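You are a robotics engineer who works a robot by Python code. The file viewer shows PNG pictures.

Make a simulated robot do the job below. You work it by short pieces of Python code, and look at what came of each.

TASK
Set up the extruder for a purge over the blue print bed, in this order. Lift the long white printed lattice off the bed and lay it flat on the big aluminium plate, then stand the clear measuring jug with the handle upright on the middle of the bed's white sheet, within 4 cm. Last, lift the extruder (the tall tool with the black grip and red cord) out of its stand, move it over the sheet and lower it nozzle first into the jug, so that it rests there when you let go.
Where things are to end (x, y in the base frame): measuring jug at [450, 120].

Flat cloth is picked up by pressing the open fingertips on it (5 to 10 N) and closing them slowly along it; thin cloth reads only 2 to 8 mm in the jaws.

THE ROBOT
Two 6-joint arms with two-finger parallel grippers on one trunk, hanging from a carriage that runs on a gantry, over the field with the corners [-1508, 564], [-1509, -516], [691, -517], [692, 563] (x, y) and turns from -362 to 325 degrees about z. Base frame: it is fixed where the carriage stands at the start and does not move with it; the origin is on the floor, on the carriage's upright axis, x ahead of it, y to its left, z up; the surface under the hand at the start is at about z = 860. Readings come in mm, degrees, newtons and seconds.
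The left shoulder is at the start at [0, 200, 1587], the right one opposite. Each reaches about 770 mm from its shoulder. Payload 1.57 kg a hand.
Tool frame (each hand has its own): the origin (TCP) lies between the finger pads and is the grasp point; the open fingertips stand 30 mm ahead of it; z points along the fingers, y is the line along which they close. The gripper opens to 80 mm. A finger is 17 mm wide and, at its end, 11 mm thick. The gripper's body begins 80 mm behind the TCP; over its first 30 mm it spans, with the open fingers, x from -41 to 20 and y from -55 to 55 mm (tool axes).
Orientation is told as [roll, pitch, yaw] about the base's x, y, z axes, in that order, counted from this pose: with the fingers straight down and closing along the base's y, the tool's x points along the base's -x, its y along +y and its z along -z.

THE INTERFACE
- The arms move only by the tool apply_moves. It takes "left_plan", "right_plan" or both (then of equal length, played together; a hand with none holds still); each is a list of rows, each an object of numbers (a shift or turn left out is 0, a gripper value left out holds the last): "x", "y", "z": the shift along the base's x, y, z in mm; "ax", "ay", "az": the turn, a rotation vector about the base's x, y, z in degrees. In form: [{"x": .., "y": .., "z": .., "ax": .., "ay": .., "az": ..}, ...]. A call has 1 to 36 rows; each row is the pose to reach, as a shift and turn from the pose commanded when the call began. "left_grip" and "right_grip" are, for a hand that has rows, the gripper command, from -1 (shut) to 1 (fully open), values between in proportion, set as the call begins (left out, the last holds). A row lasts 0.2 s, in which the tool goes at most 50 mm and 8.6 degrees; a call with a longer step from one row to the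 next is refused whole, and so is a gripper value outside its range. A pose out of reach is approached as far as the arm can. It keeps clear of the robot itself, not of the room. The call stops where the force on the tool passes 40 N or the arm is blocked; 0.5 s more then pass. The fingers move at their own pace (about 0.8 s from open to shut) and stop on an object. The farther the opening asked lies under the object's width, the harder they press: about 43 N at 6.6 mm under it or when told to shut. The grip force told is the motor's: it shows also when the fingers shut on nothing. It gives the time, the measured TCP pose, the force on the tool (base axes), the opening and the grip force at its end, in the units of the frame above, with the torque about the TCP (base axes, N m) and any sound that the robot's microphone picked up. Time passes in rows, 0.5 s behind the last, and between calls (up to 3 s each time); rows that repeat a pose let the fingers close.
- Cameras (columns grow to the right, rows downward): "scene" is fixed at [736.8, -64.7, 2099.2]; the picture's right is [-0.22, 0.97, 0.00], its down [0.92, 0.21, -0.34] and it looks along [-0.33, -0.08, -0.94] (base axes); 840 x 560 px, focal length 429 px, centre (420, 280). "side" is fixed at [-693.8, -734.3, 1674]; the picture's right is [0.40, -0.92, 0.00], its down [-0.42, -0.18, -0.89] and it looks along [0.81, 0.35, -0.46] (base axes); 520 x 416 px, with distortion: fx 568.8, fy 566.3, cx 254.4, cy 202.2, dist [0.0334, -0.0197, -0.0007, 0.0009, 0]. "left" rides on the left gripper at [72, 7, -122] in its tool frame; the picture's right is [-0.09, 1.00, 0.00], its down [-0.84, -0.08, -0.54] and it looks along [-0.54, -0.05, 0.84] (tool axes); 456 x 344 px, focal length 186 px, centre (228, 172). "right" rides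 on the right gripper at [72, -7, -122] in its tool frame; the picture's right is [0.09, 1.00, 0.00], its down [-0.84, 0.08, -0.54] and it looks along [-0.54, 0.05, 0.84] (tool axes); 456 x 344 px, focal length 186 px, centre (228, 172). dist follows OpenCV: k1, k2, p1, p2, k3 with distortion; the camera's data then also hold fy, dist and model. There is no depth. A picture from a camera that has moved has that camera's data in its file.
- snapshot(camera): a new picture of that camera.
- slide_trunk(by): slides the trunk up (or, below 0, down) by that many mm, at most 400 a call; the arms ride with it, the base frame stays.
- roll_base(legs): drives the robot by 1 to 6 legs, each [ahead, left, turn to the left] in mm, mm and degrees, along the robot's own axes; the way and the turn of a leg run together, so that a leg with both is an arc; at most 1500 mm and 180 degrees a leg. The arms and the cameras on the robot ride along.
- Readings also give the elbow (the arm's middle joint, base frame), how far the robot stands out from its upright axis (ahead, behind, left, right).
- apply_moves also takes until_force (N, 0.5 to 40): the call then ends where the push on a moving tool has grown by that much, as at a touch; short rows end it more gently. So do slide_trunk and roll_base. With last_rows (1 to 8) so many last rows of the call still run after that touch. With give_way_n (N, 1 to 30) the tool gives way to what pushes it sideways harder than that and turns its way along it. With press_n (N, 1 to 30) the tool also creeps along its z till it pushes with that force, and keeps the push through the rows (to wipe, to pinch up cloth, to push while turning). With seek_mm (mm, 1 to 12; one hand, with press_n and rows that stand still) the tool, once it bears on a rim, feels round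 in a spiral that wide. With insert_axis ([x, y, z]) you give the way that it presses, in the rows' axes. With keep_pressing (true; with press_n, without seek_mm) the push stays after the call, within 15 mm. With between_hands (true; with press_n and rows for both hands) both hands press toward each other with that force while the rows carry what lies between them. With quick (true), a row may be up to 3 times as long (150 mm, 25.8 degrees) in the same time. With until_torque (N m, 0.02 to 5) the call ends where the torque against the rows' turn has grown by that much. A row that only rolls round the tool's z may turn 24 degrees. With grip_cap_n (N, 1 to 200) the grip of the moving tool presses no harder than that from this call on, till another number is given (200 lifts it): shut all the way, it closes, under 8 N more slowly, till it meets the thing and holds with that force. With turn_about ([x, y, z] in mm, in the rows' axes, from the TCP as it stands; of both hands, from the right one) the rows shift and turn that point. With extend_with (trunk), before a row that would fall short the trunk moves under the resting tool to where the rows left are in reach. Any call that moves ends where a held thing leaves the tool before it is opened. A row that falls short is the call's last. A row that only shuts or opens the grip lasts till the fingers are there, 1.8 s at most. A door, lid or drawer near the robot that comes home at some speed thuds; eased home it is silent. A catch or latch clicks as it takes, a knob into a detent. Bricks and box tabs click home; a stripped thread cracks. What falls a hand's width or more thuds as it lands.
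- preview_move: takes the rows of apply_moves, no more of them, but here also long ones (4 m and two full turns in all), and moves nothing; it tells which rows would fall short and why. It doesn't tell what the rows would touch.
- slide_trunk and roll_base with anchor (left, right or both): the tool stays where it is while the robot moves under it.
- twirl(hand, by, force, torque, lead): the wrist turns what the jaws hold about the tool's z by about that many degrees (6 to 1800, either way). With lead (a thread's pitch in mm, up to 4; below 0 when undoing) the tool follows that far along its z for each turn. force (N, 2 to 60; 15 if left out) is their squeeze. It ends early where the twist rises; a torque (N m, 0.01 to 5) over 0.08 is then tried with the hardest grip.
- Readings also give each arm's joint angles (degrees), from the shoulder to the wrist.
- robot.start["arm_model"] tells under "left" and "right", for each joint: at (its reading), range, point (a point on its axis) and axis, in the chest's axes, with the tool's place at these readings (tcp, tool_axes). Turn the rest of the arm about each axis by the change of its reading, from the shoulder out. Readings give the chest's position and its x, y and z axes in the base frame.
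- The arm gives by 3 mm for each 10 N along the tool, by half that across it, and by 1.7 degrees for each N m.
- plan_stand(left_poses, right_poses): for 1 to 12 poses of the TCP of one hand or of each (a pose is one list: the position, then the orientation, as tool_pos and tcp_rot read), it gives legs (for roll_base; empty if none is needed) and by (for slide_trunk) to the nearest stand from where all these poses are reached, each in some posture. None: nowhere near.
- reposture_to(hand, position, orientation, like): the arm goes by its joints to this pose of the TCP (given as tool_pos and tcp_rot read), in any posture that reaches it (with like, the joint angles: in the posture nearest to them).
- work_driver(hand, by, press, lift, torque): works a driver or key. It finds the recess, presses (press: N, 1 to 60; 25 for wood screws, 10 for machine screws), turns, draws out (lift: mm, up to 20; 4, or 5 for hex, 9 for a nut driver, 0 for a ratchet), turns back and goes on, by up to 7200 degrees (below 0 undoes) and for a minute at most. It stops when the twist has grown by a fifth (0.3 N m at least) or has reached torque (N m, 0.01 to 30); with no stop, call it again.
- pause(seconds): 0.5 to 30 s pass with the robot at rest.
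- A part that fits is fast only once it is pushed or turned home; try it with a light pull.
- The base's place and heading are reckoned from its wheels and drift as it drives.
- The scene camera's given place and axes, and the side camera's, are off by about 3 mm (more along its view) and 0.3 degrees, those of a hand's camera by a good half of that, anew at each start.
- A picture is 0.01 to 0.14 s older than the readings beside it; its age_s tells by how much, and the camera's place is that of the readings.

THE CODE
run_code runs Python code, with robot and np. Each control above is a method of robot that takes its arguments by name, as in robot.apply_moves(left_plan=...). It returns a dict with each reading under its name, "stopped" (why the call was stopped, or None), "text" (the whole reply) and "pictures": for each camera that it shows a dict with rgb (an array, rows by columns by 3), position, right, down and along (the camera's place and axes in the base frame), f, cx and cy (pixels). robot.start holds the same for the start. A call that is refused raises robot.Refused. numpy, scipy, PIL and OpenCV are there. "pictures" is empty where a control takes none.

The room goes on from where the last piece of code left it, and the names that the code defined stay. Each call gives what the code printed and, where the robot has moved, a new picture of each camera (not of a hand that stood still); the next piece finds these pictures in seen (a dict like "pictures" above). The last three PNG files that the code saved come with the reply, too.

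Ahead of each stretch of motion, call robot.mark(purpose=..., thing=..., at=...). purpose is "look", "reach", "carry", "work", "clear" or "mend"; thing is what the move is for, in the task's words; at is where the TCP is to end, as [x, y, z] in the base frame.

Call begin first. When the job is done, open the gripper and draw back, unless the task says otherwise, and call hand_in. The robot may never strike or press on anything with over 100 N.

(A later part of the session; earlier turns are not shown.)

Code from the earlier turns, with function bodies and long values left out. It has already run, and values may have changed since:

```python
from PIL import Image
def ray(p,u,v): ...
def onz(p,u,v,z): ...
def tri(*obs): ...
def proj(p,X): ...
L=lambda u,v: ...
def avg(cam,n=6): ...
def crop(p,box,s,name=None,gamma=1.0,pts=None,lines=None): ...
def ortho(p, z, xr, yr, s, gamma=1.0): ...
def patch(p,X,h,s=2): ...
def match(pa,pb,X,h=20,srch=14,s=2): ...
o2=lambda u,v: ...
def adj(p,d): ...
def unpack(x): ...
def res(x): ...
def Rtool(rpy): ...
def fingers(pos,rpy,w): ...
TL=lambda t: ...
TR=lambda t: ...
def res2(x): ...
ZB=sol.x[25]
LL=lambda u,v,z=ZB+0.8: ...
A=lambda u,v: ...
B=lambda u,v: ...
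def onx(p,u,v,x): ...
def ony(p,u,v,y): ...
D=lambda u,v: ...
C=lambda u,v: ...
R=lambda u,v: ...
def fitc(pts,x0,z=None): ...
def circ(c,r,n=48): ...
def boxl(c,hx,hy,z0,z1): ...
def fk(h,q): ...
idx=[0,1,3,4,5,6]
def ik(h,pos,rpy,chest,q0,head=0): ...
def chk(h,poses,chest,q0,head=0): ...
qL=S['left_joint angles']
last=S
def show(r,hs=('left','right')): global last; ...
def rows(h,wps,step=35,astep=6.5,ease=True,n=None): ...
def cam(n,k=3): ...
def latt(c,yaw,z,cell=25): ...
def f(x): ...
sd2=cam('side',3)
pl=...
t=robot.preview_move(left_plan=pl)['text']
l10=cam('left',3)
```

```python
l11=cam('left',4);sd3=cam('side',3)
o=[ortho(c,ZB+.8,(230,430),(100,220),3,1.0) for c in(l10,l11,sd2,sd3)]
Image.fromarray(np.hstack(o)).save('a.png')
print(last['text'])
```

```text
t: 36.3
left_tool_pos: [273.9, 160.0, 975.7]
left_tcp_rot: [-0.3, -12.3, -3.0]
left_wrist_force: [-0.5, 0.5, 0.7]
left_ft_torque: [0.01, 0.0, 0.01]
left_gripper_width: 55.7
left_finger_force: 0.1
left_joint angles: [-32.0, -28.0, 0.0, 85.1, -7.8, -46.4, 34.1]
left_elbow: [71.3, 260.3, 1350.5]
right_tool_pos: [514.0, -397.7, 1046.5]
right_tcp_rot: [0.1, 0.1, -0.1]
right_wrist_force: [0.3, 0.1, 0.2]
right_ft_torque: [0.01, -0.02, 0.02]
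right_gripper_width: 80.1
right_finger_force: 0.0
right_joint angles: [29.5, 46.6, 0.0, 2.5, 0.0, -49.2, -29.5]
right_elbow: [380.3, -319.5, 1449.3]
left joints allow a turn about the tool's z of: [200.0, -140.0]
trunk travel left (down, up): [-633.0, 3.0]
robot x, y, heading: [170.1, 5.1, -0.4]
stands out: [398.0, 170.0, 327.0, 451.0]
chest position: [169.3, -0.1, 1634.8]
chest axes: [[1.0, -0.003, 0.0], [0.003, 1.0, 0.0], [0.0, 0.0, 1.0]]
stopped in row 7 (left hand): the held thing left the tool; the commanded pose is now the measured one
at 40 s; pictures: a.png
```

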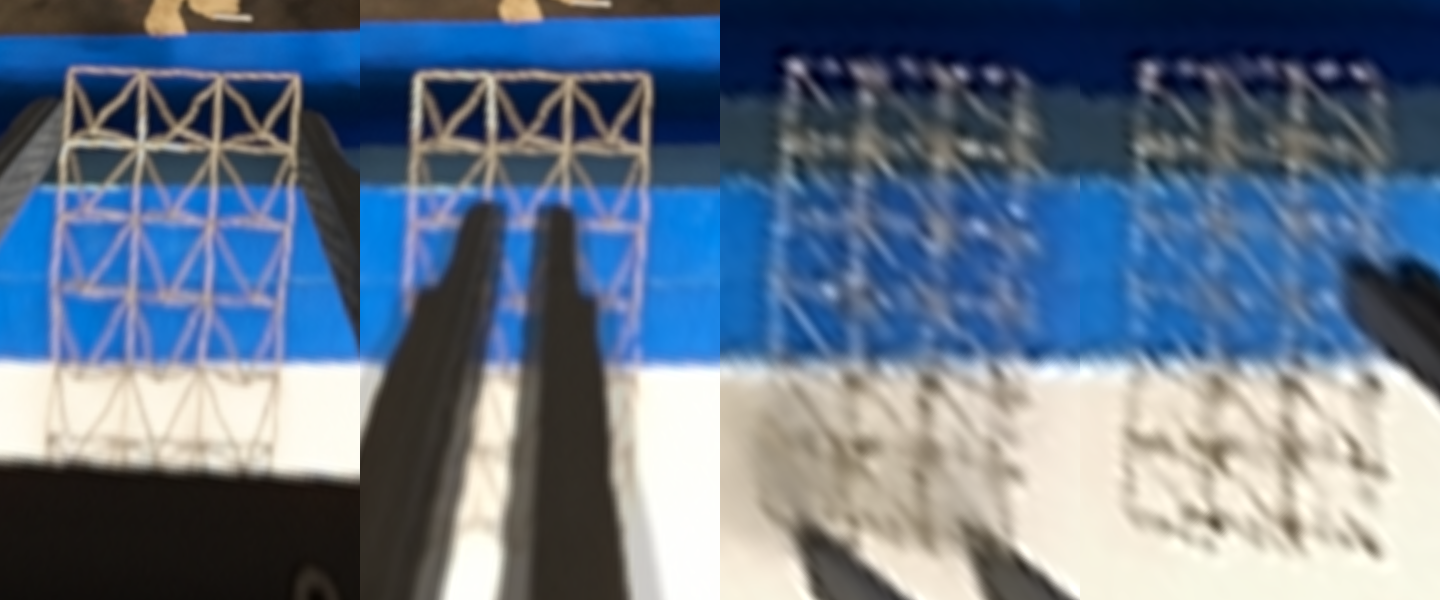

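```python
robot.mark(purpose='mend',thing='long white printed lattice',at=[276,157,914])
pl=rows('left',[([275,157.5,966],[0,-7,-1.5]),([276,157.1,946],[0,0,-1.2])],n=9)
show(robot.apply_moves(left_plan=pl,left_grip=1,grip_cap_n=10),['left'])
l9=cam('left',4)
crop(l9,(165,100,295,200),9,'a.png',1.0)
```

```text
stopped: None t 42.0 base [170.1, 5.1, -0.4] chest [169.3, -0.1, 1634.8]
left [275.7, 155.7, 945.1] [-0.1, -0.2, -1.5] F [0.3, -0.7, 0.3] T [0.04, 0.01, -0.01] w 80.0 0.0 q [-21.9, -17.3, 0.0, 71.5, 0.0, -54.1, 20.7]
  > left joints allow a turn about the tool's z of: [190.0, -150.0]
at 42 s; pictures: scene, left, side, a.png
```

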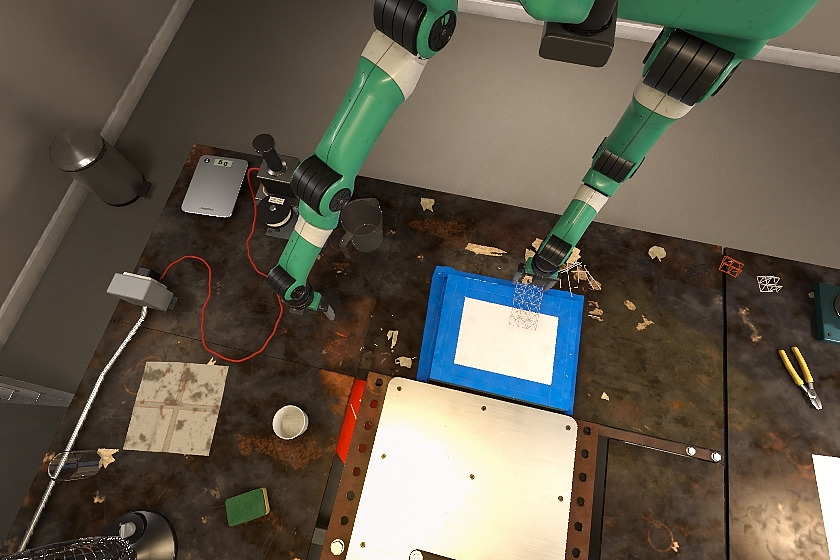

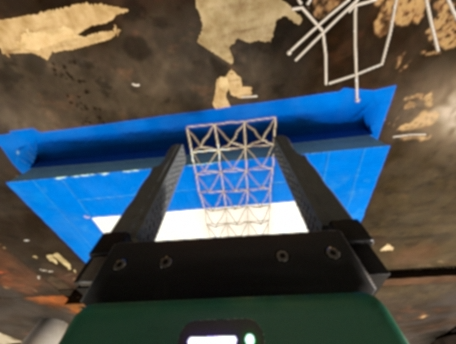

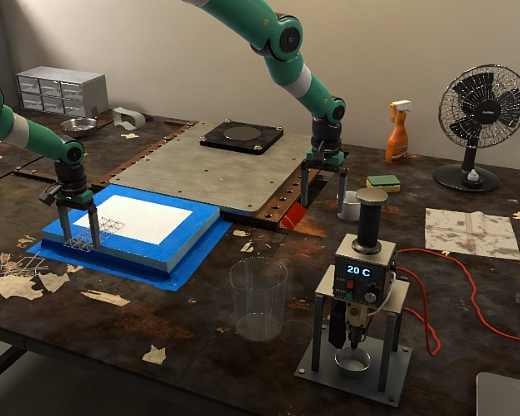

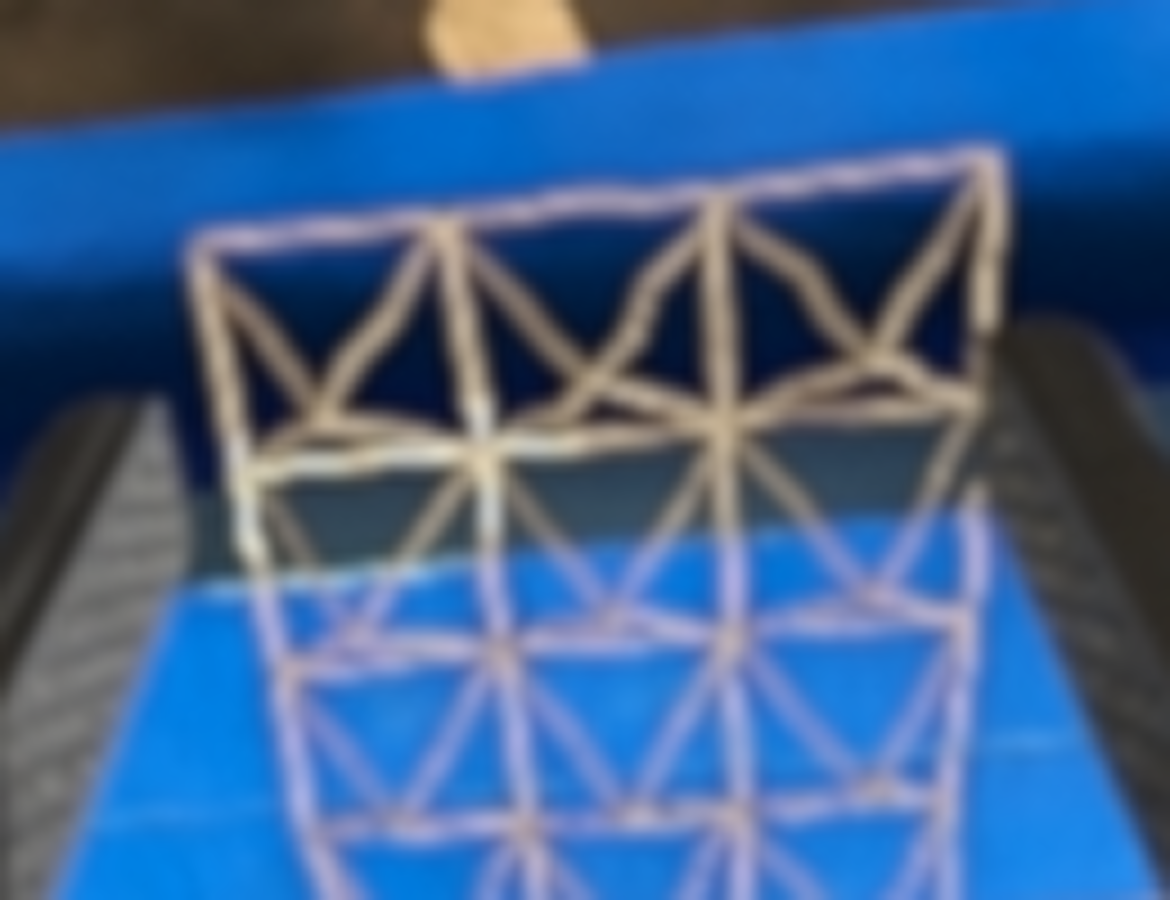

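```python
pl=[dict(x=.5,y=2,z=0),dict(x=1,y=3.1,z=-1)]+[dict(x=1,y=3.1,z=-z) for z in (4,8,13,18,23,26)]
show(robot.apply_moves(left_plan=pl,until_force=4),['left'])
la=cam('left',2);sa=cam('side',2)
Image.fromarray(np.hstack([crop(la,(160,100,300,240),5),crop(sa,(50,195,150,265),10)])).save('a.png')
```

```text
stopped: None t 44.1 base [170.1, 5.1, -0.4] chest [169.3, -0.1, 1634.8]
left [276.9, 161.0, 919.8] [-0.1, -0.2, -1.4] F [0.9, -0.5, -0.1] T [0.02, 0.04, 0.01] w 80.0 0.2 q [-19.8, -12.6, 0.0, 58.9, 0.1, -46.1, 18.5]
  > left joints allow a turn about the tool's z of: [190.0, -150.0]
at 44 s; pictures: scene, left, side, a.png
```

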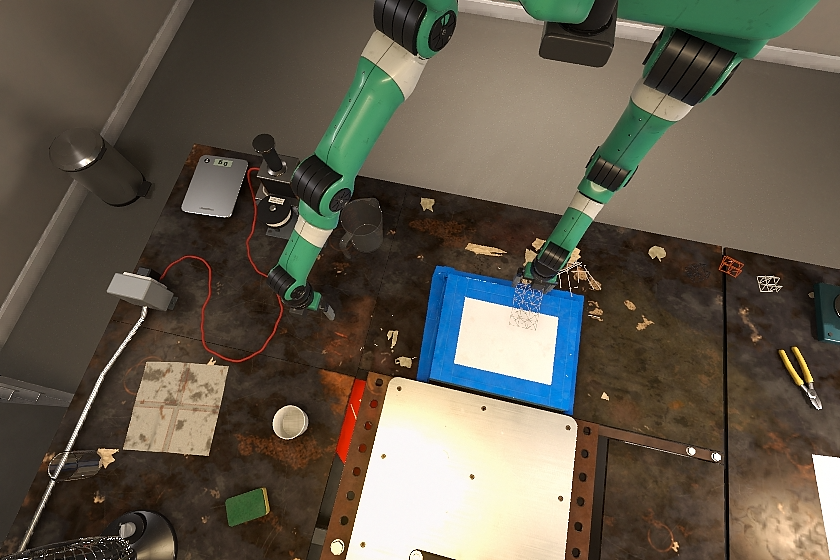

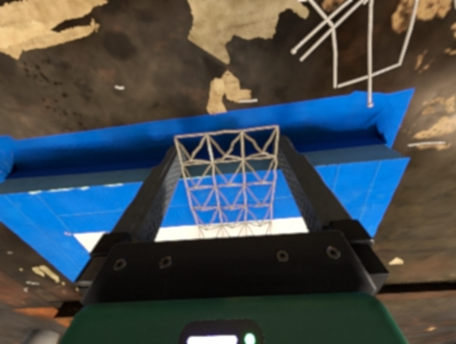

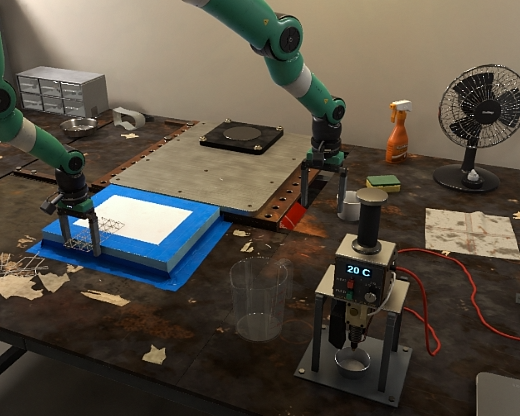

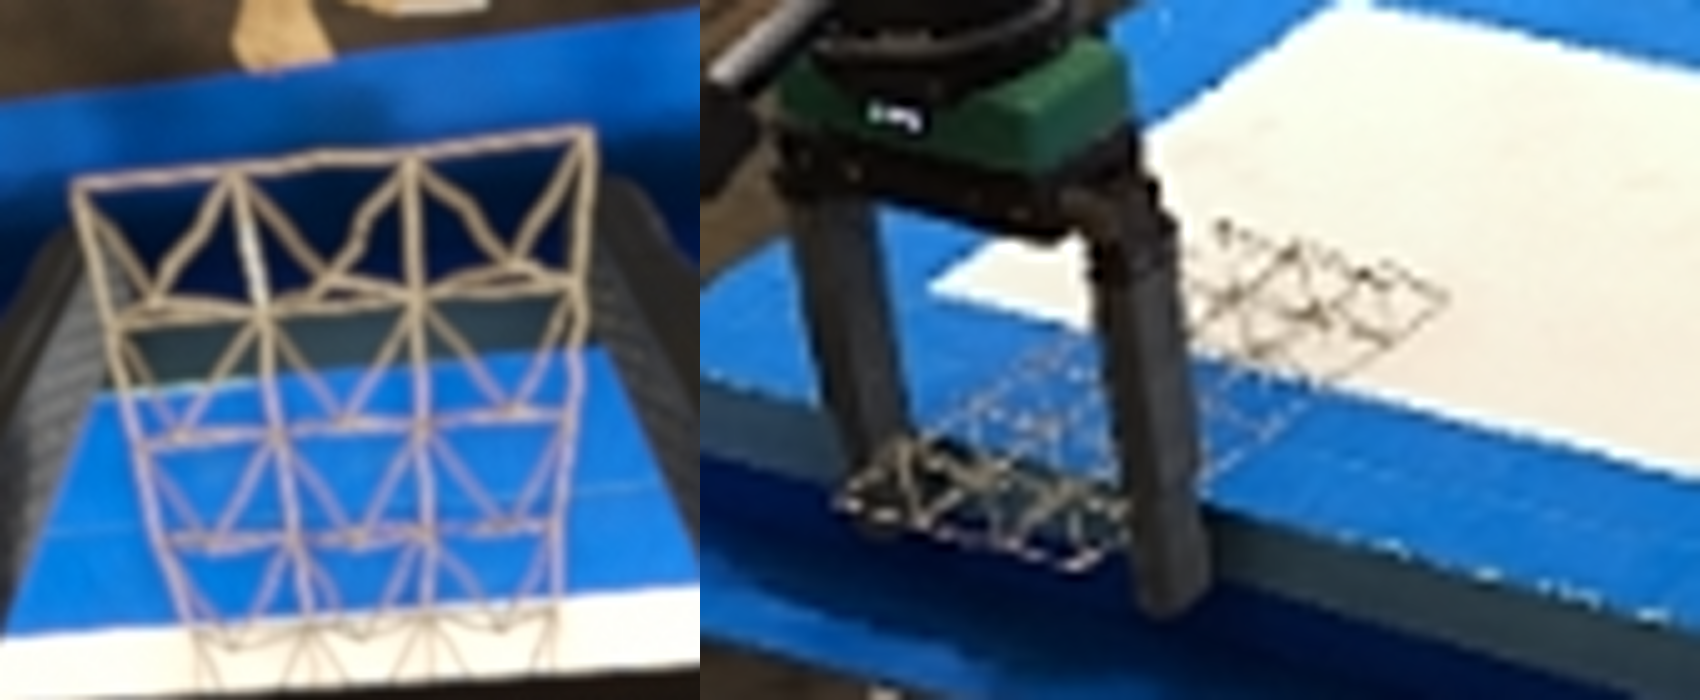

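```python
r=robot.apply_moves(left_plan=[{}]*3,left_grip=-1,grip_cap_n=10);show(r,['left'])
print(r['pictures'].keys())
lb=cam('left',1)
robot.mark(purpose='carry',thing='long white printed lattice',at=[680,160,938])
show(robot.apply_moves(left_plan=[dict(z=3),dict(z=8),dict(z=13),dict(z=15)]),['left'])
lc=cam('left',1);sb=cam('side',1);ld=cam('left',1)
Image.fromarray(np.hstack([crop(p,(160,100,300,240),3.5) for p in (lb,lc,ld)])).save('a.png')
Image.fromarray(np.vstack([crop(p,(50,195,150,265),8) for p in (sa,sb)])).save('b.png')
```

```text
stopped: None t 45.2 base [170.1, 5.1, -0.4] chest [169.3, -0.1, 1634.8]
left [276.9, 161.0, 919.8] [-0.1, -0.2, -1.5] F [-0.8, 0.3, 0.7] T [0.01, 0.05, -0.03] w 75.2 6.8 q [-19.8, -12.6, 0.0, 58.9, 0.1, -46.0, 18.5]
  > left_mean force: [0.02, -0.13, -0.11]
  > right_mean force: [-0.09, 0.11, 0.21]
  > left joints allow a turn about the tool's z of: [190.0, -150.0]
dict_keys([])
stopped: None t 46.3 base [170.1, 5.1, -0.4] chest [169.3, -0.1, 1634.8]
left [277.9, 160.3, 934.7] [-0.1, -0.2, -1.5] F [0.1, 0.9, 0.0] T [-0.01, 0.01, -0.01] w 75.2 7.0 q [-19.8, -15.5, 0.0, 66.6, 0.1, -50.8, 18.5]
  > left joints allow a turn about the tool's z of: [190.0, -150.0]
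at 46 s; pictures: scene, left, side, a.png, b.png
```

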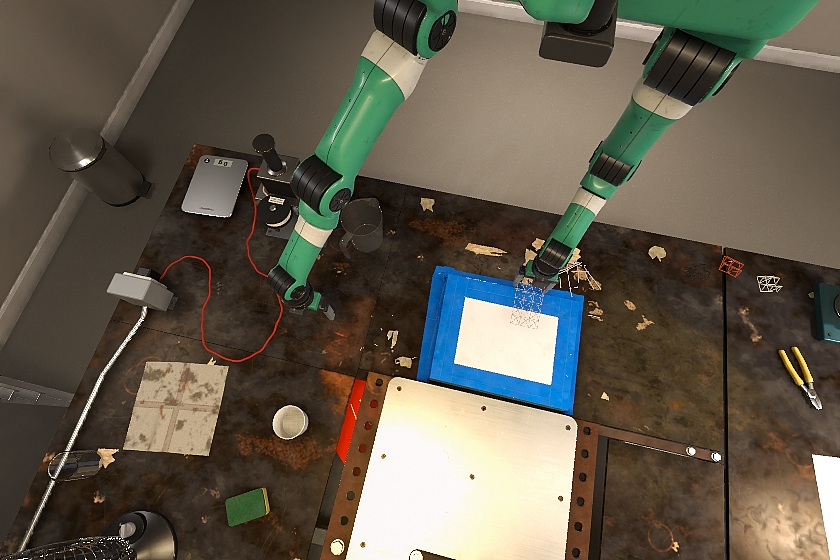

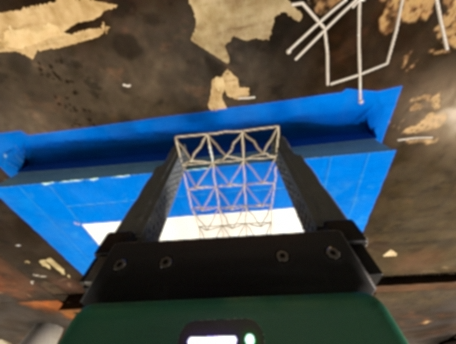

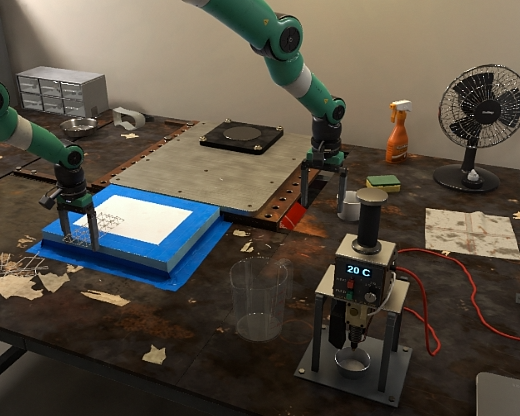

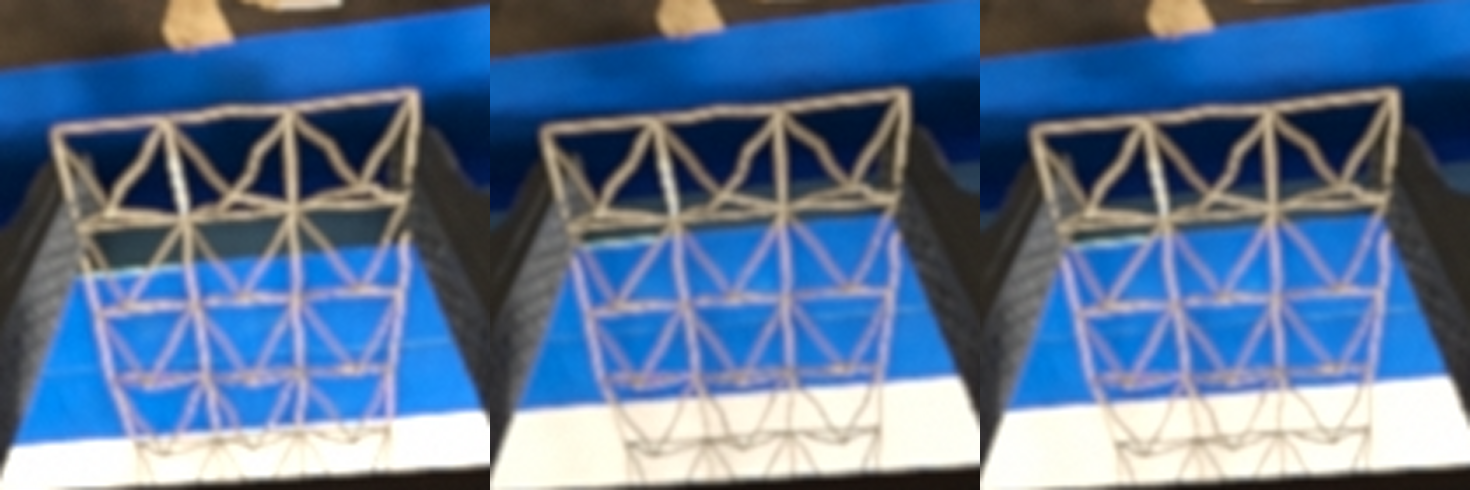

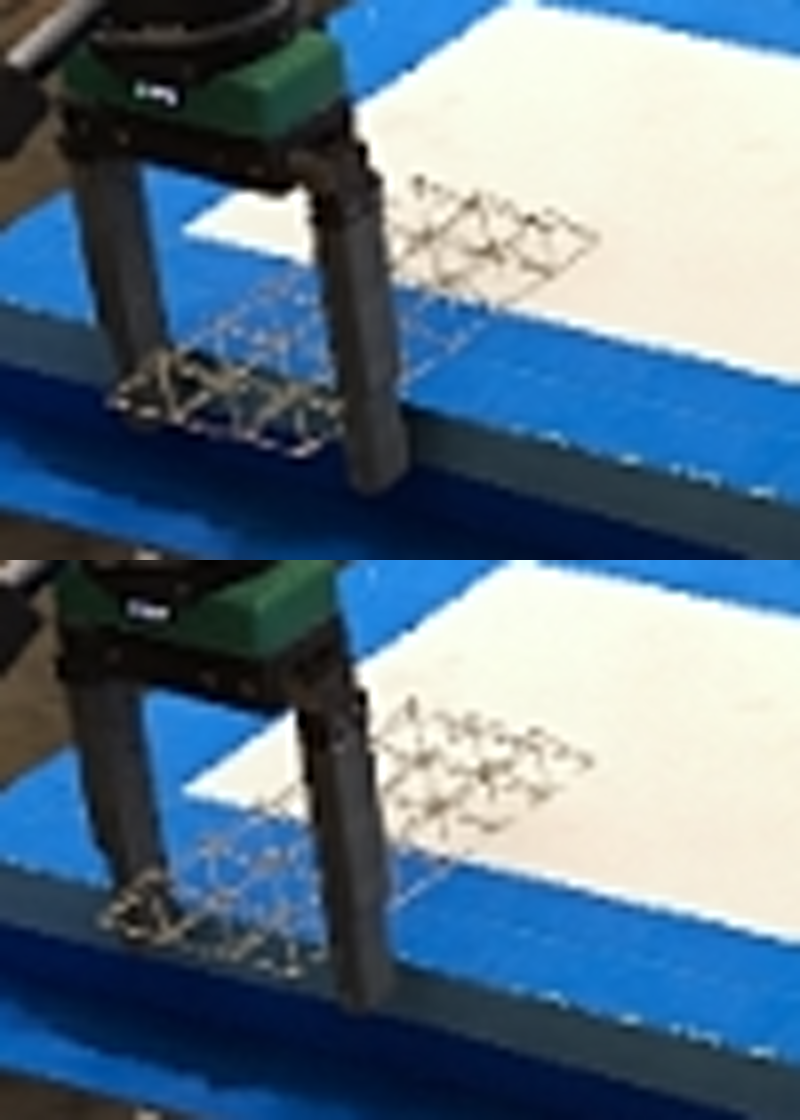

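```python
pl=rows('left',[([277,160,952],[0,-3,-1.5]),([295,160,970],[0,-11,-1.5]),([392,160,974],[0,-13,-1.5])],step=20,astep=4)
t=robot.preview_move(left_plan=pl)['text'];print(t)
show(robot.apply_moves(left_plan=pl),['left'])
if last['stopped'] is None and last['left_gripper_width']>72:
    show(robot.roll_base(legs=[[295,0,0]]))
```

```text
every row is in reach
stopped: None t 49.0 base [170.1, 5.1, -0.4] chest [169.3, -0.1, 1634.8]
left [393.1, 161.3, 973.9] [-0.1, -12.8, -0.9] F [-0.4, 0.0, -0.5] T [0.02, 0.03, 0.03] w 75.2 6.9 q [-12.3, -9.7, 0.0, 72.7, -3.3, -50.6, 13.3]
  > left joints allow a turn about the tool's z of: [180.0, -160.0]
stopped: None t 51.1 base [474.0, -2.6, -0.2] chest [472.4, 0.3, 1633.6]
left [694.7, 159.3, 974.7] [-0.1, -12.8, -0.9] F [-0.6, -0.1, -0.5] T [-0.01, 0.01, 0.0] w 75.2 7.3 q [-12.3, -9.7, 0.0, 72.8, -3.3, -50.6, 13.4]
right [817.6, -398.0, 1045.8] [0.1, 0.2, -0.1] F [-0.3, -0.5, -0.5] T [-0.01, 0.02, 0.02] w 80.1 0.0 q [29.5, 46.6, 0.0, 2.5, 0.0, -49.3, -29.5]
at 51 s; pictures: scene, right, left, side
```

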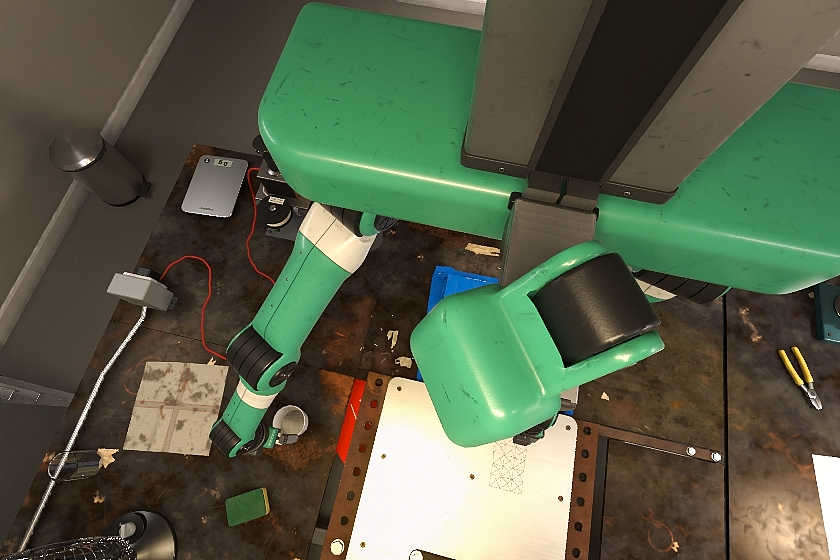

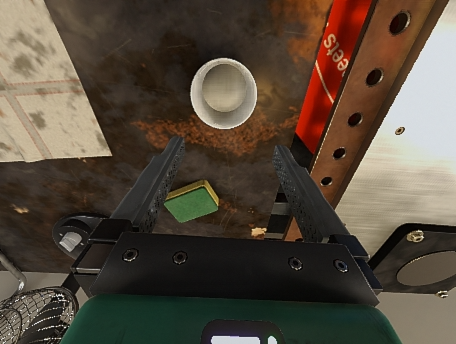

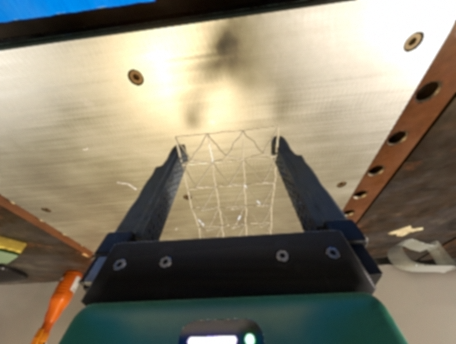

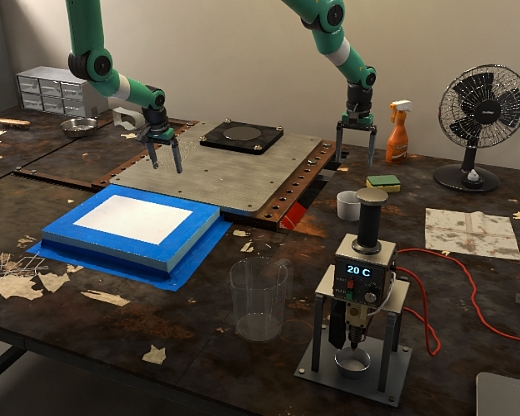

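```python
for tilt in (5,3.5,2,0):
    pl=rows('left',[([695,159.5,952],[0,-3,-1]),([695,159.5,938.5],[0,tilt,-1])],step=8,astep=3)
    t=robot.preview_move(left_plan=pl)['text'];print(tilt,t)
    if 'every row' in t: break
robot.mark(purpose='carry',thing='long white printed lattice',at=[695,160,938])
show(robot.apply_moves(left_plan=pl,until_force=4),['left'])
crop(cam('side'),(120,120,240,200),9,'b.png',1.0)
```

```text
5 every row is in reach
stopped: stopped in row 8 (left hand): the force on the tool changed by as much as was asked; the commanded pose now lies on the row's line, as far along as the tool got t 54.4 base [471.2, -4.3, -0.4] chest [473.7, -0.7, 1633.4]
left [696.2, 159.8, 938.8] [0.2, 4.9, -1.0] F [0.3, 1.2, 0.7] T [-0.04, -0.03, 0.05] w 75.2 6.9 q [-9.3, 11.1, 0.0, 37.5, 0.7, -53.6, 8.1]
  > left joints allow a turn about the tool's z of: [180.0, -160.0]
  > stopped in row 8 (left hand): the force on the tool changed by as much as was asked; the commanded pose now lies on the row's line, as far along as the tool got
at 54 s; pictures: scene, left, side, b.png
```

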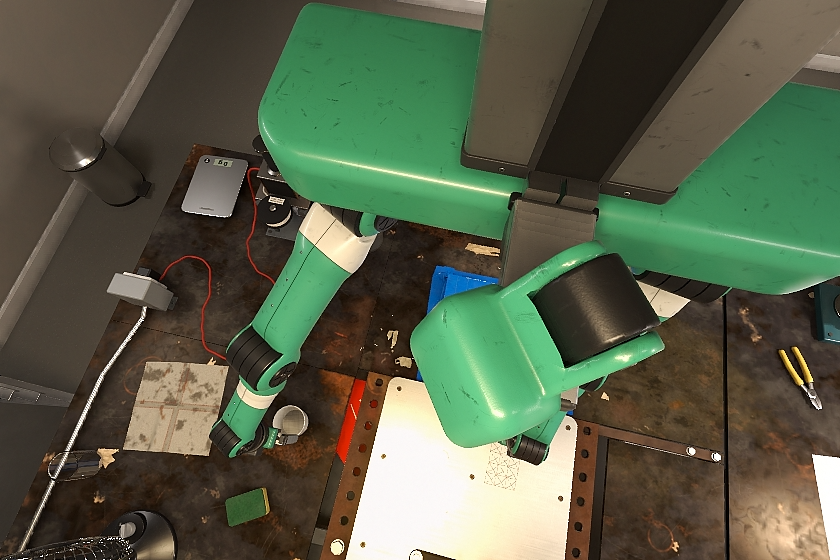

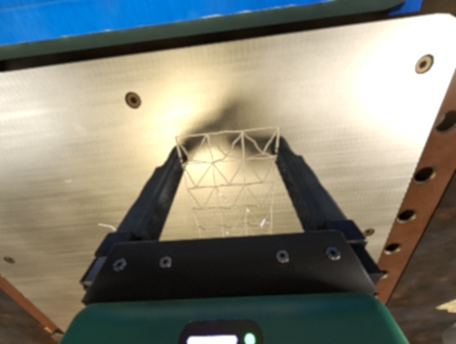

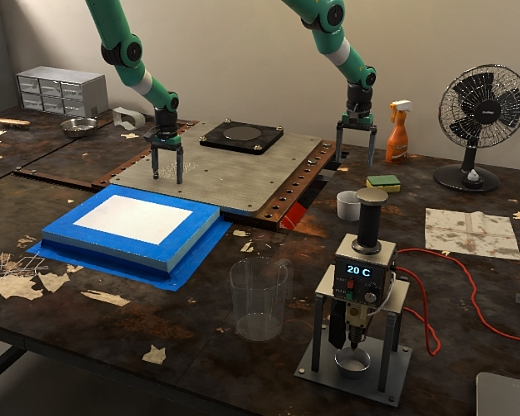

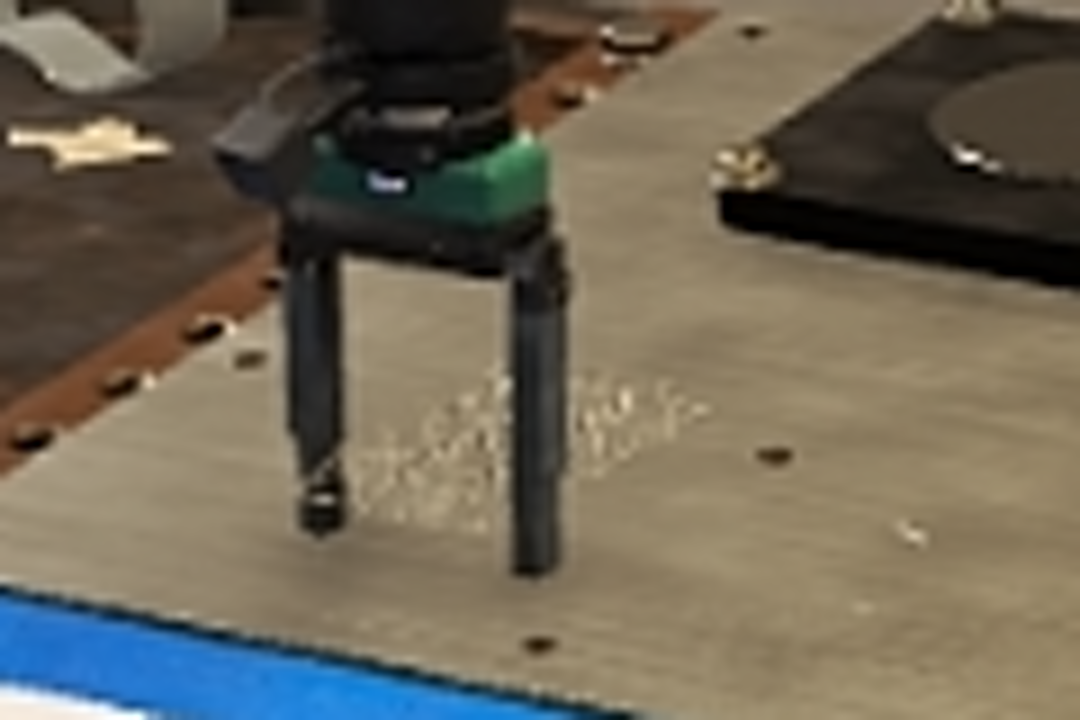

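```python
JC=np.array([211.2,-358.]);HA=-20.7;TGT=np.array([449.,120.])
def hp(c,a,r,z): return [round(c[0]+r*np.cos(np.radians(a)),1),round(c[1]+r*np.sin(np.radians(a)),1),z]
def chk(h,poses,chest,q0,head=0):
    print(h,'chest',chest,head)
    for p,r in poses:
        q0,e=ik(h,p,r,np.array(chest,float),q0,head);print('  ',np.round(p),r,q0[idx].round(),round(e,1))
    return q0
for ch,pt,ya in (([130,10,1634],42,25),([110,30,1634],45,30),([140,20,1634],45,30)):
    chk('right',[(hp(JC,HA,95,1050),[0,-pt,HA]),(hp(JC,HA,95,981),[0,-pt,HA]),(hp(JC,HA,95,1040),[0,-pt,HA]),([400,-300,1066],[0,-pt,-12]),([500,-80,1066],[0,-pt,10]),(hp(TGT,ya,95,1066),[0,-pt,ya]),(hp(TGT,ya,95,1030),[0,-pt,ya])],ch,[29,10,0,60,0,-40,-29])
EC=np.array([180,-577.5])
for ch,pt,yg,yp in (([-60,110,1634],88,-40,5),([-40,100,1600],88,-40,5),([-60,110,1600],88,-42,3)):
    chk('right',[(hp(EC,yg,-80,1205),[0,-pt,yg]),(hp(EC,yg,0,1205),[0,-pt,yg]),(hp(EC,yg,0,1290),[0,-pt,yg]),(hp(EC,yg,0,1380),[0,-pt,yg]),([440,-270,1380],[0,-pt,(yg+yp)/2]),([449,120,1380],[0,-pt,yp]),([449,120,1290],[0,-pt,yp]),([449,120,1205],[0,-pt,yp]),(hp(TGT,yp,-80,1215),[0,-pt,yp])],ch,[60,0,0,70,90,-30,-90])
chk('left',[([696,160,975],[0,-12,-1]),([690,250,1060],[0,-35,-8]),([680,350,1100],[0,-50,-15])],[473.7,-0.7,1633.4],qL)
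```

```text
right chest [130, 10, 1634] 0
   [ 300. -392. 1050.] [0, -42, -20.7] [ 79. -17.  85.  45. -53. -81.] 0.0
   [ 300. -392.  981.] [0, -42, -20.7] [  79.   -7.   55.   61.  -41. -103.] 0.0
   [ 300. -392. 1040.] [0, -42, -20.7] [ 79. -16.  82.  47. -51. -84.] 0.0
   [ 400 -300 1066] [0, -42, -12] [ 33. -19.  91.  25. -35. -37.] 0.0
   [ 500  -80 1066] [0, -42, 10] [-21.  -3.  77. -13. -33.  19.] 0.0
   [ 535.  160. 1066.] [0, -42, 25] [-46.  38.  14. -49. -18.  63.] 18.4
   [ 535.  160. 1030.] [0, -42, 25] [-46.  36.  14. -53. -16.  68.] 44.3
right chest [110, 30, 1634] 0
   [ 300. -392. 1050.] [0, -45, -20.7] [ 76. -12.  80.  50. -50. -83.] 0.0
   [ 300. -392.  981.] [0, -45, -20.7] [  76.   -1.   45.   70.  -38. -111.] 0.0
   [ 300. -392. 1040.] [0, -45, -20.7] [ 76. -11.  76.  51. -48. -86.] 0.0
   [ 400 -300 1066] [0, -45, -12] [ 36. -15.  86.  32. -33. -45.] 0.0
   [ 500  -80 1066] [0, -45, 10] [-15.  -1.  73.  -8. -27.  10.] 0.0
   [ 531.  168. 1066.] [0, -45, 30] [-42.  37.  14. -50. -11.  58.] 18.0
   [ 531.  168. 1030.] [0, -45, 30] [-42.  35.  14. -57.  -9.  65.] 44.6
right chest [140, 20, 1634] 0
   [ 300. -392. 1050.] [0, -45, -20.7] [ 85. -15.  82.  51. -55. -90.] 3.4
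   [ 300. -392.  981.] [0, -45, -20.7] [  86.   -4.   49.   66.  -45. -114.] 0.0
   [ 300. -392. 1040.] [0, -45, -20.7] [ 86. -14.  78.  52. -55. -93.] 0.0
   [ 400 -300 1066] [0, -45, -12] [ 40. -20.  90.  37. -34. -52.] 0.0
   [ 500  -80 1066] [0, -45, 10] [-19.  -6.  78. -14. -28.  19.] 0.0
   [ 531.  168. 1066.] [0, -45, 30] [-46.  36.  14. -61. -13.  72.] 8.2
   [ 531.  168. 1030.] [0, -45, 30] [-46.  33.  14. -68. -11.  79.] 35.2
right chest [-60, 110, 1634] 0
   [ 119. -526. 1205.] [0, -88, -40] [  89.   12.   53.  109.  -52. -121.] 0.0
   [ 180. -578. 1205.] [0, -88, -40] [  79.   33.   14.  128.  -53. -144.] 4.6
   [ 180. -578. 1290.] [0, -88, -40] [ 79.  17.  68.  94. -39. -96.] 0.0
   [ 180. -578. 1380.] [0, -88, -40] [ 79.  16.  91.  68. -43. -62.] 0.0
   [ 440 -270 1380] [0, -88, -17.5] [ 22.   8. 102.  11. -22. -10.] 0.0
   [ 449  120 1380] [0, -88, 5] [-34.  15.  93. -58. -34.  54.] 0.0
   [ 449  120 1290] [0, -88, 5] [-34.  15.  70. -94. -29.  96.] 0.0
   [ 449  120 1205] [0, -88, 5] [ -34.   33.   14. -140.  -48.  152.] 0.6
   [ 369.  113. 1215.] [0, -88, 5] [ -42.    6.   63. -113.  -40.  120.] 0.0
right chest [-40, 100, 1600] 0
   [ 119. -526. 1205.] [0, -88, -40] [  93.    5.   71.   98.  -53. -106.] 0.0
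   [ 180. -578. 1205.] [0, -88, -40] [  82.   18.   52.  108.  -45. -116.] 0.0
   [ 180. -578. 1290.] [0, -88, -40] [ 82.  13.  82.  82. -42. -81.] 0.0
   [ 180. -578. 1380.] [0, -88, -40] [ 82.  15. 101.  62. -49. -53.] 0.0
   [ 440 -270 1380] [0, -88, -17.5] [ 21.   6. 114.   7. -31.  -6.] 0.0
   [ 449  120 1380] [0, -88, 5] [-37.  14. 102. -53. -42.  46.] 0.0
   [ 449  120 1290] [0, -88, 5] [-37.  12.  83. -78. -33.  77.] 0.0
   [ 449  120 1205] [0, -88, 5] [ -37.   17.   54. -114.  -36.  120.] 0.0
   [ 369.  113. 1215.] [0, -88, 5] [-46.   2.  78. -99. -42. 103.] 0.0
right chest [-60, 110, 1600] 0
   [ 120. -524. 1205.] [0, -88, -42] [  87.    6.   70.  101.  -46. -108.] 0.0
   [ 180. -578. 1205.] [0, -88, -42] [  78.   21.   48.  114.  -40. -121.] 0.0
   [ 180. -578. 1290.] [0, -88, -42] [ 78.  15.  79.  81. -36. -81.] 0.0
   [ 180. -578. 1380.] [0, -88, -42] [ 78.  16.  98.  57. -44. -50.] 0.0
   [ 440 -270 1380] [0, -88, -19.5] [ 20.  10. 108.   1. -30.  -1.] 0.0
   [ 449  120 1380] [0, -88, 3] [-35.  17.  98. -54. -41.  47.] 0.0
   [ 449  120 1290] [0, -88, 3] [-35.  15.  79. -80. -32.  80.] 0.0
   [ 449  120 1205] [0, -88, 3] [ -35.   21.   48. -118.  -36.  124.] 0.0
   [ 369.  116. 1215.] [0, -88, 3] [ -43.    5.   74. -100.  -41.  105.] 0.0
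left chest [473.7, -0.7, 1633.4] 0
   [696 160 975] [0, -12, -1] [-12.  -9.  73.  -3. -52.  13.] 0.0
   [ 690  250 1060] [0, -35, -8] [ 38. -26.  99.  32. -51. -62.] 0.0
   [ 680  350 1100] [0, -50, -15] [ 59. -18.  88.  53. -55. -95.] 76.8
at 54 s; pictures: none, as the robot has not moved
```

```python
for ch,pt,ya in (([110,25,1570],50,25),([100,40,1570],50,30)):
    chk('right',[(hp(JC,HA,110,1045),[0,-pt,HA]),(hp(JC,HA,95,981),[0,-pt,HA]),(hp(JC,HA,95,1030),[0,-pt,HA]),([360,-330,1060],[0,-pt,-17]),([500,-80,1066],[0,-pt,10]),(hp(TGT,ya,95,1066),[0,-pt,ya]),(hp(TGT,ya,95,1028),[0,-pt,ya])],ch,[29,10,0,60,0,-40,-29])
for ch,pt,yg,yp in (([-70,115,1570],89,-43,5),):
    chk('right',[(hp(EC,yg,-80,1200),[0,-pt,yg]),(hp(EC,yg,0,1200),[0,-pt,yg]),(hp(EC,yg,0,1290),[0,-pt,yg]),(hp(EC,yg,0,1375),[0,-pt,yg]),([470,-270,1375],[0,-pt,(yg+yp)/2]),([449,120,1375],[0,-pt,yp]),([449,120,1290],[0,-pt,yp]),([449,120,1200],[0,-pt,yp]),(hp(TGT,yp,-80,1215),[0,-pt,yp])],ch,[60,0,0,70,90,-30,-90])
chk('left',[([696,160,975],[0,-12,-1]),([700,250,1040],[0,-30,8]),([720,400,1090],[0,-45,20])],[473.7,-0.7,1633.4],qL)
```

```text
right chest [110, 25, 1570] 0
   [ 314. -397. 1045.] [0, -50, -20.7] [ 75. -17.  95.  49. -55. -75.] 0.9
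   [ 300. -392.  981.] [0, -50, -20.7] [ 80. -12.  74.  60. -49. -96.] 0.0
   [ 300. -392. 1030.] [0, -50, -20.7] [ 79. -17.  91.  52. -55. -82.] 2.6
   [ 360 -330 1060] [0, -50, -17] [ 51. -24. 103.  39. -42. -55.] 0.0
   [ 500  -80 1066] [0, -50, 10] [-16.  -7.  91.  -8. -35.  11.] 0.0
   [ 535.  160. 1066.] [0, -50, 25] [-44.  25.  48. -32. -29.  41.] 0.0
   [ 535.  160. 1028.] [0, -50, 25] [-44.  37.  14. -78. -15.  90.] 4.4
right chest [100, 40, 1570] 0
   [ 314. -397. 1045.] [0, -50, -20.7] [ 73. -14.  93.  48. -55. -73.] 0.0
   [ 300. -392.  981.] [0, -50, -20.7] [ 77.  -9.  71.  60. -48. -94.] 0.0
   [ 300. -392. 1030.] [0, -50, -20.7] [ 77. -14.  89.  51. -55. -80.] 0.0
   [ 360 -330 1060] [0, -50, -17] [ 52. -20. 101.  39. -44. -54.] 0.0
   [ 500  -80 1066] [0, -50, 10] [-12.  -5.  90.  -3. -35.   4.] 0.0
   [ 531.  168. 1066.] [0, -50, 30] [-41.  24.  50. -19. -26.  24.] 0.0
   [ 531.  168. 1028.] [0, -50, 30] [-40.  37.  14. -79.  -8.  85.] 1.4
right chest [-70, 115, 1570] 0
   [ 122. -523. 1200.] [0, -89, -43] [  85.    5.   77.   98.  -42. -101.] 0.0
   [ 180. -578. 1200.] [0, -89, -43] [  76.   19.   56.  110.  -35. -114.] 0.0
   [ 180. -578. 1290.] [0, -89, -43] [ 76.  15.  84.  74. -34. -71.] 0.0
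   [ 180. -578. 1375.] [0, -89, -43] [ 76.  19. 100.  52. -44. -44.] 0.0
   [ 470 -270 1375] [0, -89, -19.0] [ 19.  18. 102.  -0. -31.   0.] 0.0
   [ 449  120 1375] [0, -89, 5] [-32.  18. 101. -45. -40.  38.] 0.0
   [ 449  120 1290] [0, -89, 5] [-32.  15.  85. -69. -29.  67.] 0.0
   [ 449  120 1200] [0, -89, 5] [ -32.   19.   57. -114.  -30.  117.] 0.0
   [ 369.  113. 1215.] [0, -89, 5] [-40.   3.  83. -94. -35.  96.] 0.0
left chest [473.7, -0.7, 1633.4] 0
   [696 160 975] [0, -12, -1] [-12.  -9.  73.  -3. -52.  13.] 0.0
   [ 700  250 1040] [0, -30, 8] [ 17. -24.  95.   7. -42. -13.] 0.0
   [ 720  400 1090] [0, -45, 20] [ 57. -15.  93.  37. -45. -55.] 0.0
at 54 s; pictures: none, as the robot has not moved
```

```python
robot.mark(purpose='clear',thing='long white printed lattice',at=[730,400,1095])
show(robot.apply_moves(left_plan=[dict(z=.3)]*2,left_grip=1),['left'])
le=cam('left',1);crop(le,(160,100,300,240),5,'a.png')
pl=rows('left',[([696,160,975],[0,-12,-1]),([697,175,1005],[0,-21,1]),([705,260,1050],[0,-33,9]),([730,400,1095],[0,-46,20])],step=38,astep=6)
t=robot.preview_move(left_plan=pl)['text'];print(t)
if 'every row' in t: show(robot.apply_moves(left_plan=pl),['left'])
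crop(cam('side'),(120,120,240,200),9,'b.png',1.0)
```

```text
stopped: None t 55.2 base [471.2, -4.3, -0.4] chest [473.8, -0.7, 1633.5]
left [696.1, 159.7, 937.7] [-0.1, 4.8, -1.0] F [0.3, -0.3, 4.8] T [-0.19, -0.03, -0.01] w 80.0 0.0 q [-9.0, 10.9, 0.0, 37.8, 0.9, -53.5, 7.7]
  > left joints allow a turn about the tool's z of: [180.0, -160.0]
every row is in reach
stopped: None t 59.5 base [471.2, -4.3, -0.4] chest [473.7, -0.7, 1633.5]
left [730.7, 396.9, 1095.5] [0.3, -46.1, 19.8] F [-0.7, -0.3, 0.1] T [-0.02, -0.04, 0.01] w 80.0 0.1 q [53.7, -14.9, 0.0, 93.0, 35.4, -42.8, -52.2]
  > left joints allow a turn about the tool's z of: [120.0, -220.0]
at 59 s; pictures: scene, left, side, a.png, b.png
```

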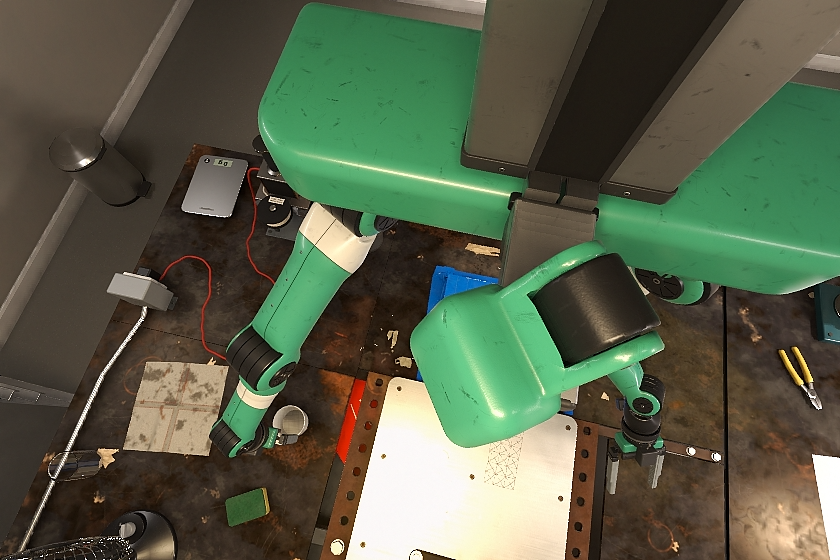

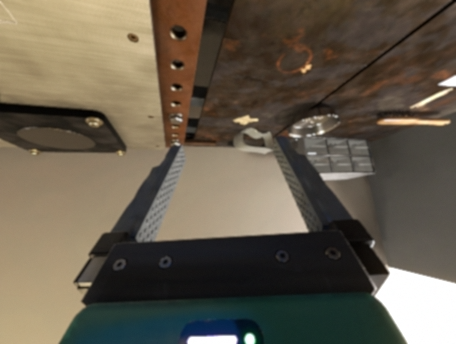

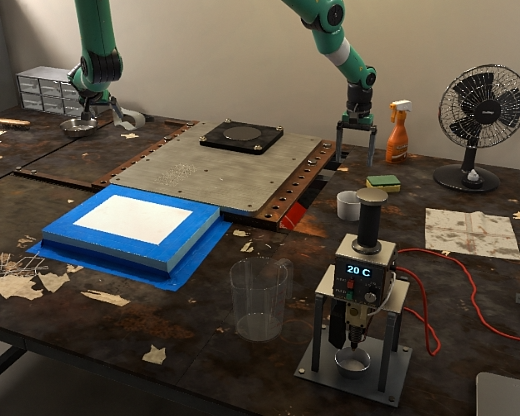

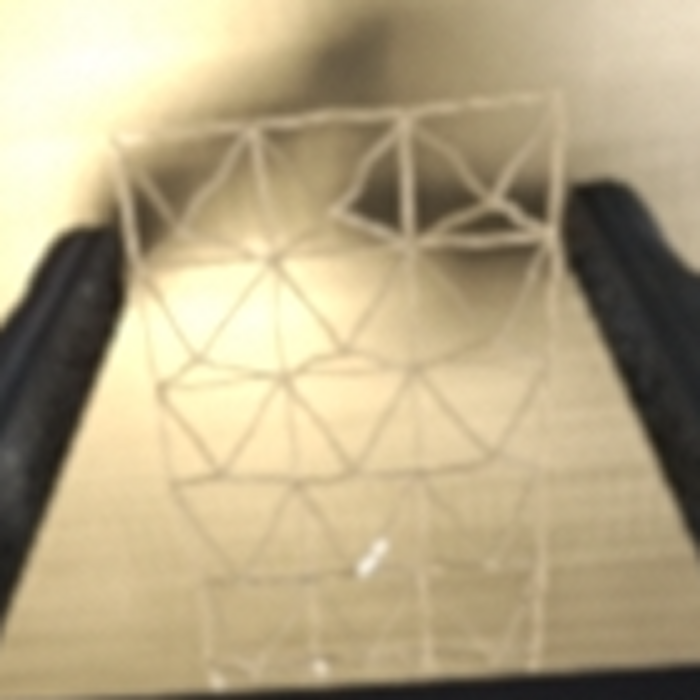

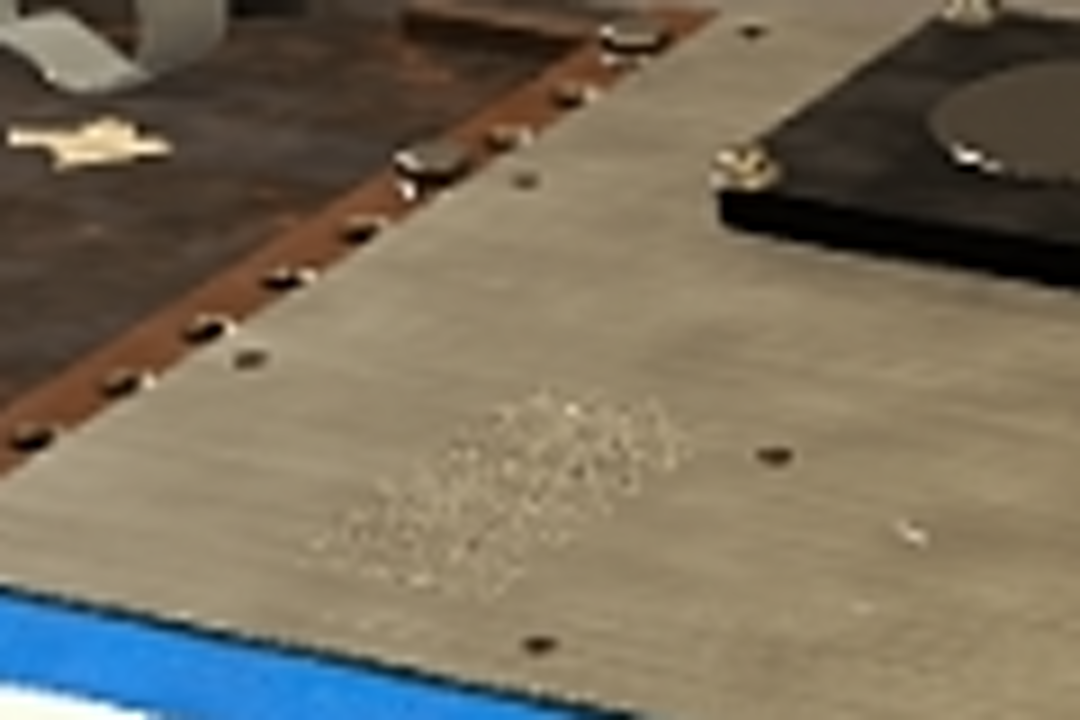

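```python
def quick(pos,pt,yaw,ch):
    z=Rtool([0,-pt,yaw])[:,2];w=np.array(pos)-225*z-(np.array(ch)+[0,-199.6,0])
    d=np.linalg.norm(w);r=np.hypot(w[0],w[1])
    a=np.arctan2(r,-w[2])+np.arccos(np.clip((237.4**2+d*d-304.7**2)/(2*237.4*d),-1,1))
    f=np.array([np.sin(a)*w[0]/r,np.sin(a)*w[1]/r,-np.cos(a)])
    return 542-d,55-8.1-np.degrees(np.arccos(f@z))
out=[]
for pt in (33,36):
 for ya in (0,15,30):
  best=(-99,)
  for x in range(40,240,15):
   for y in range(-40,140,15):
    for z in (1520,1545,1570,1595,1620,1634):
        ps=[(hp(JC,HA,95,983),HA),(hp(JC,HA,100,1005),HA),([400,-230,1056],-8),(hp(TGT,ya,95,1056),ya),(hp(TGT,ya,95,1032),ya)]
        m=min(min(quick(p,pt,a,(x,y,z))) for p,a in ps)
        if m>best[0]:best=(round(m,1),x,y,z)
  print(pt,ya,best)
```

```text
33 0 (np.float64(2.4), 145, 110, 1634)
33 15 (np.float64(3.3), 145, 110, 1634)
33 30 (np.float64(3.3), 145, 110, 1634)
36 0 (np.float64(2.8), 115, 125, 1620)
36 15 (np.float64(4.2), 145, 110, 1634)
36 30 (np.float64(4.2), 145, 110, 1634)
at 59 s; pictures: none, as the robot has not moved
```

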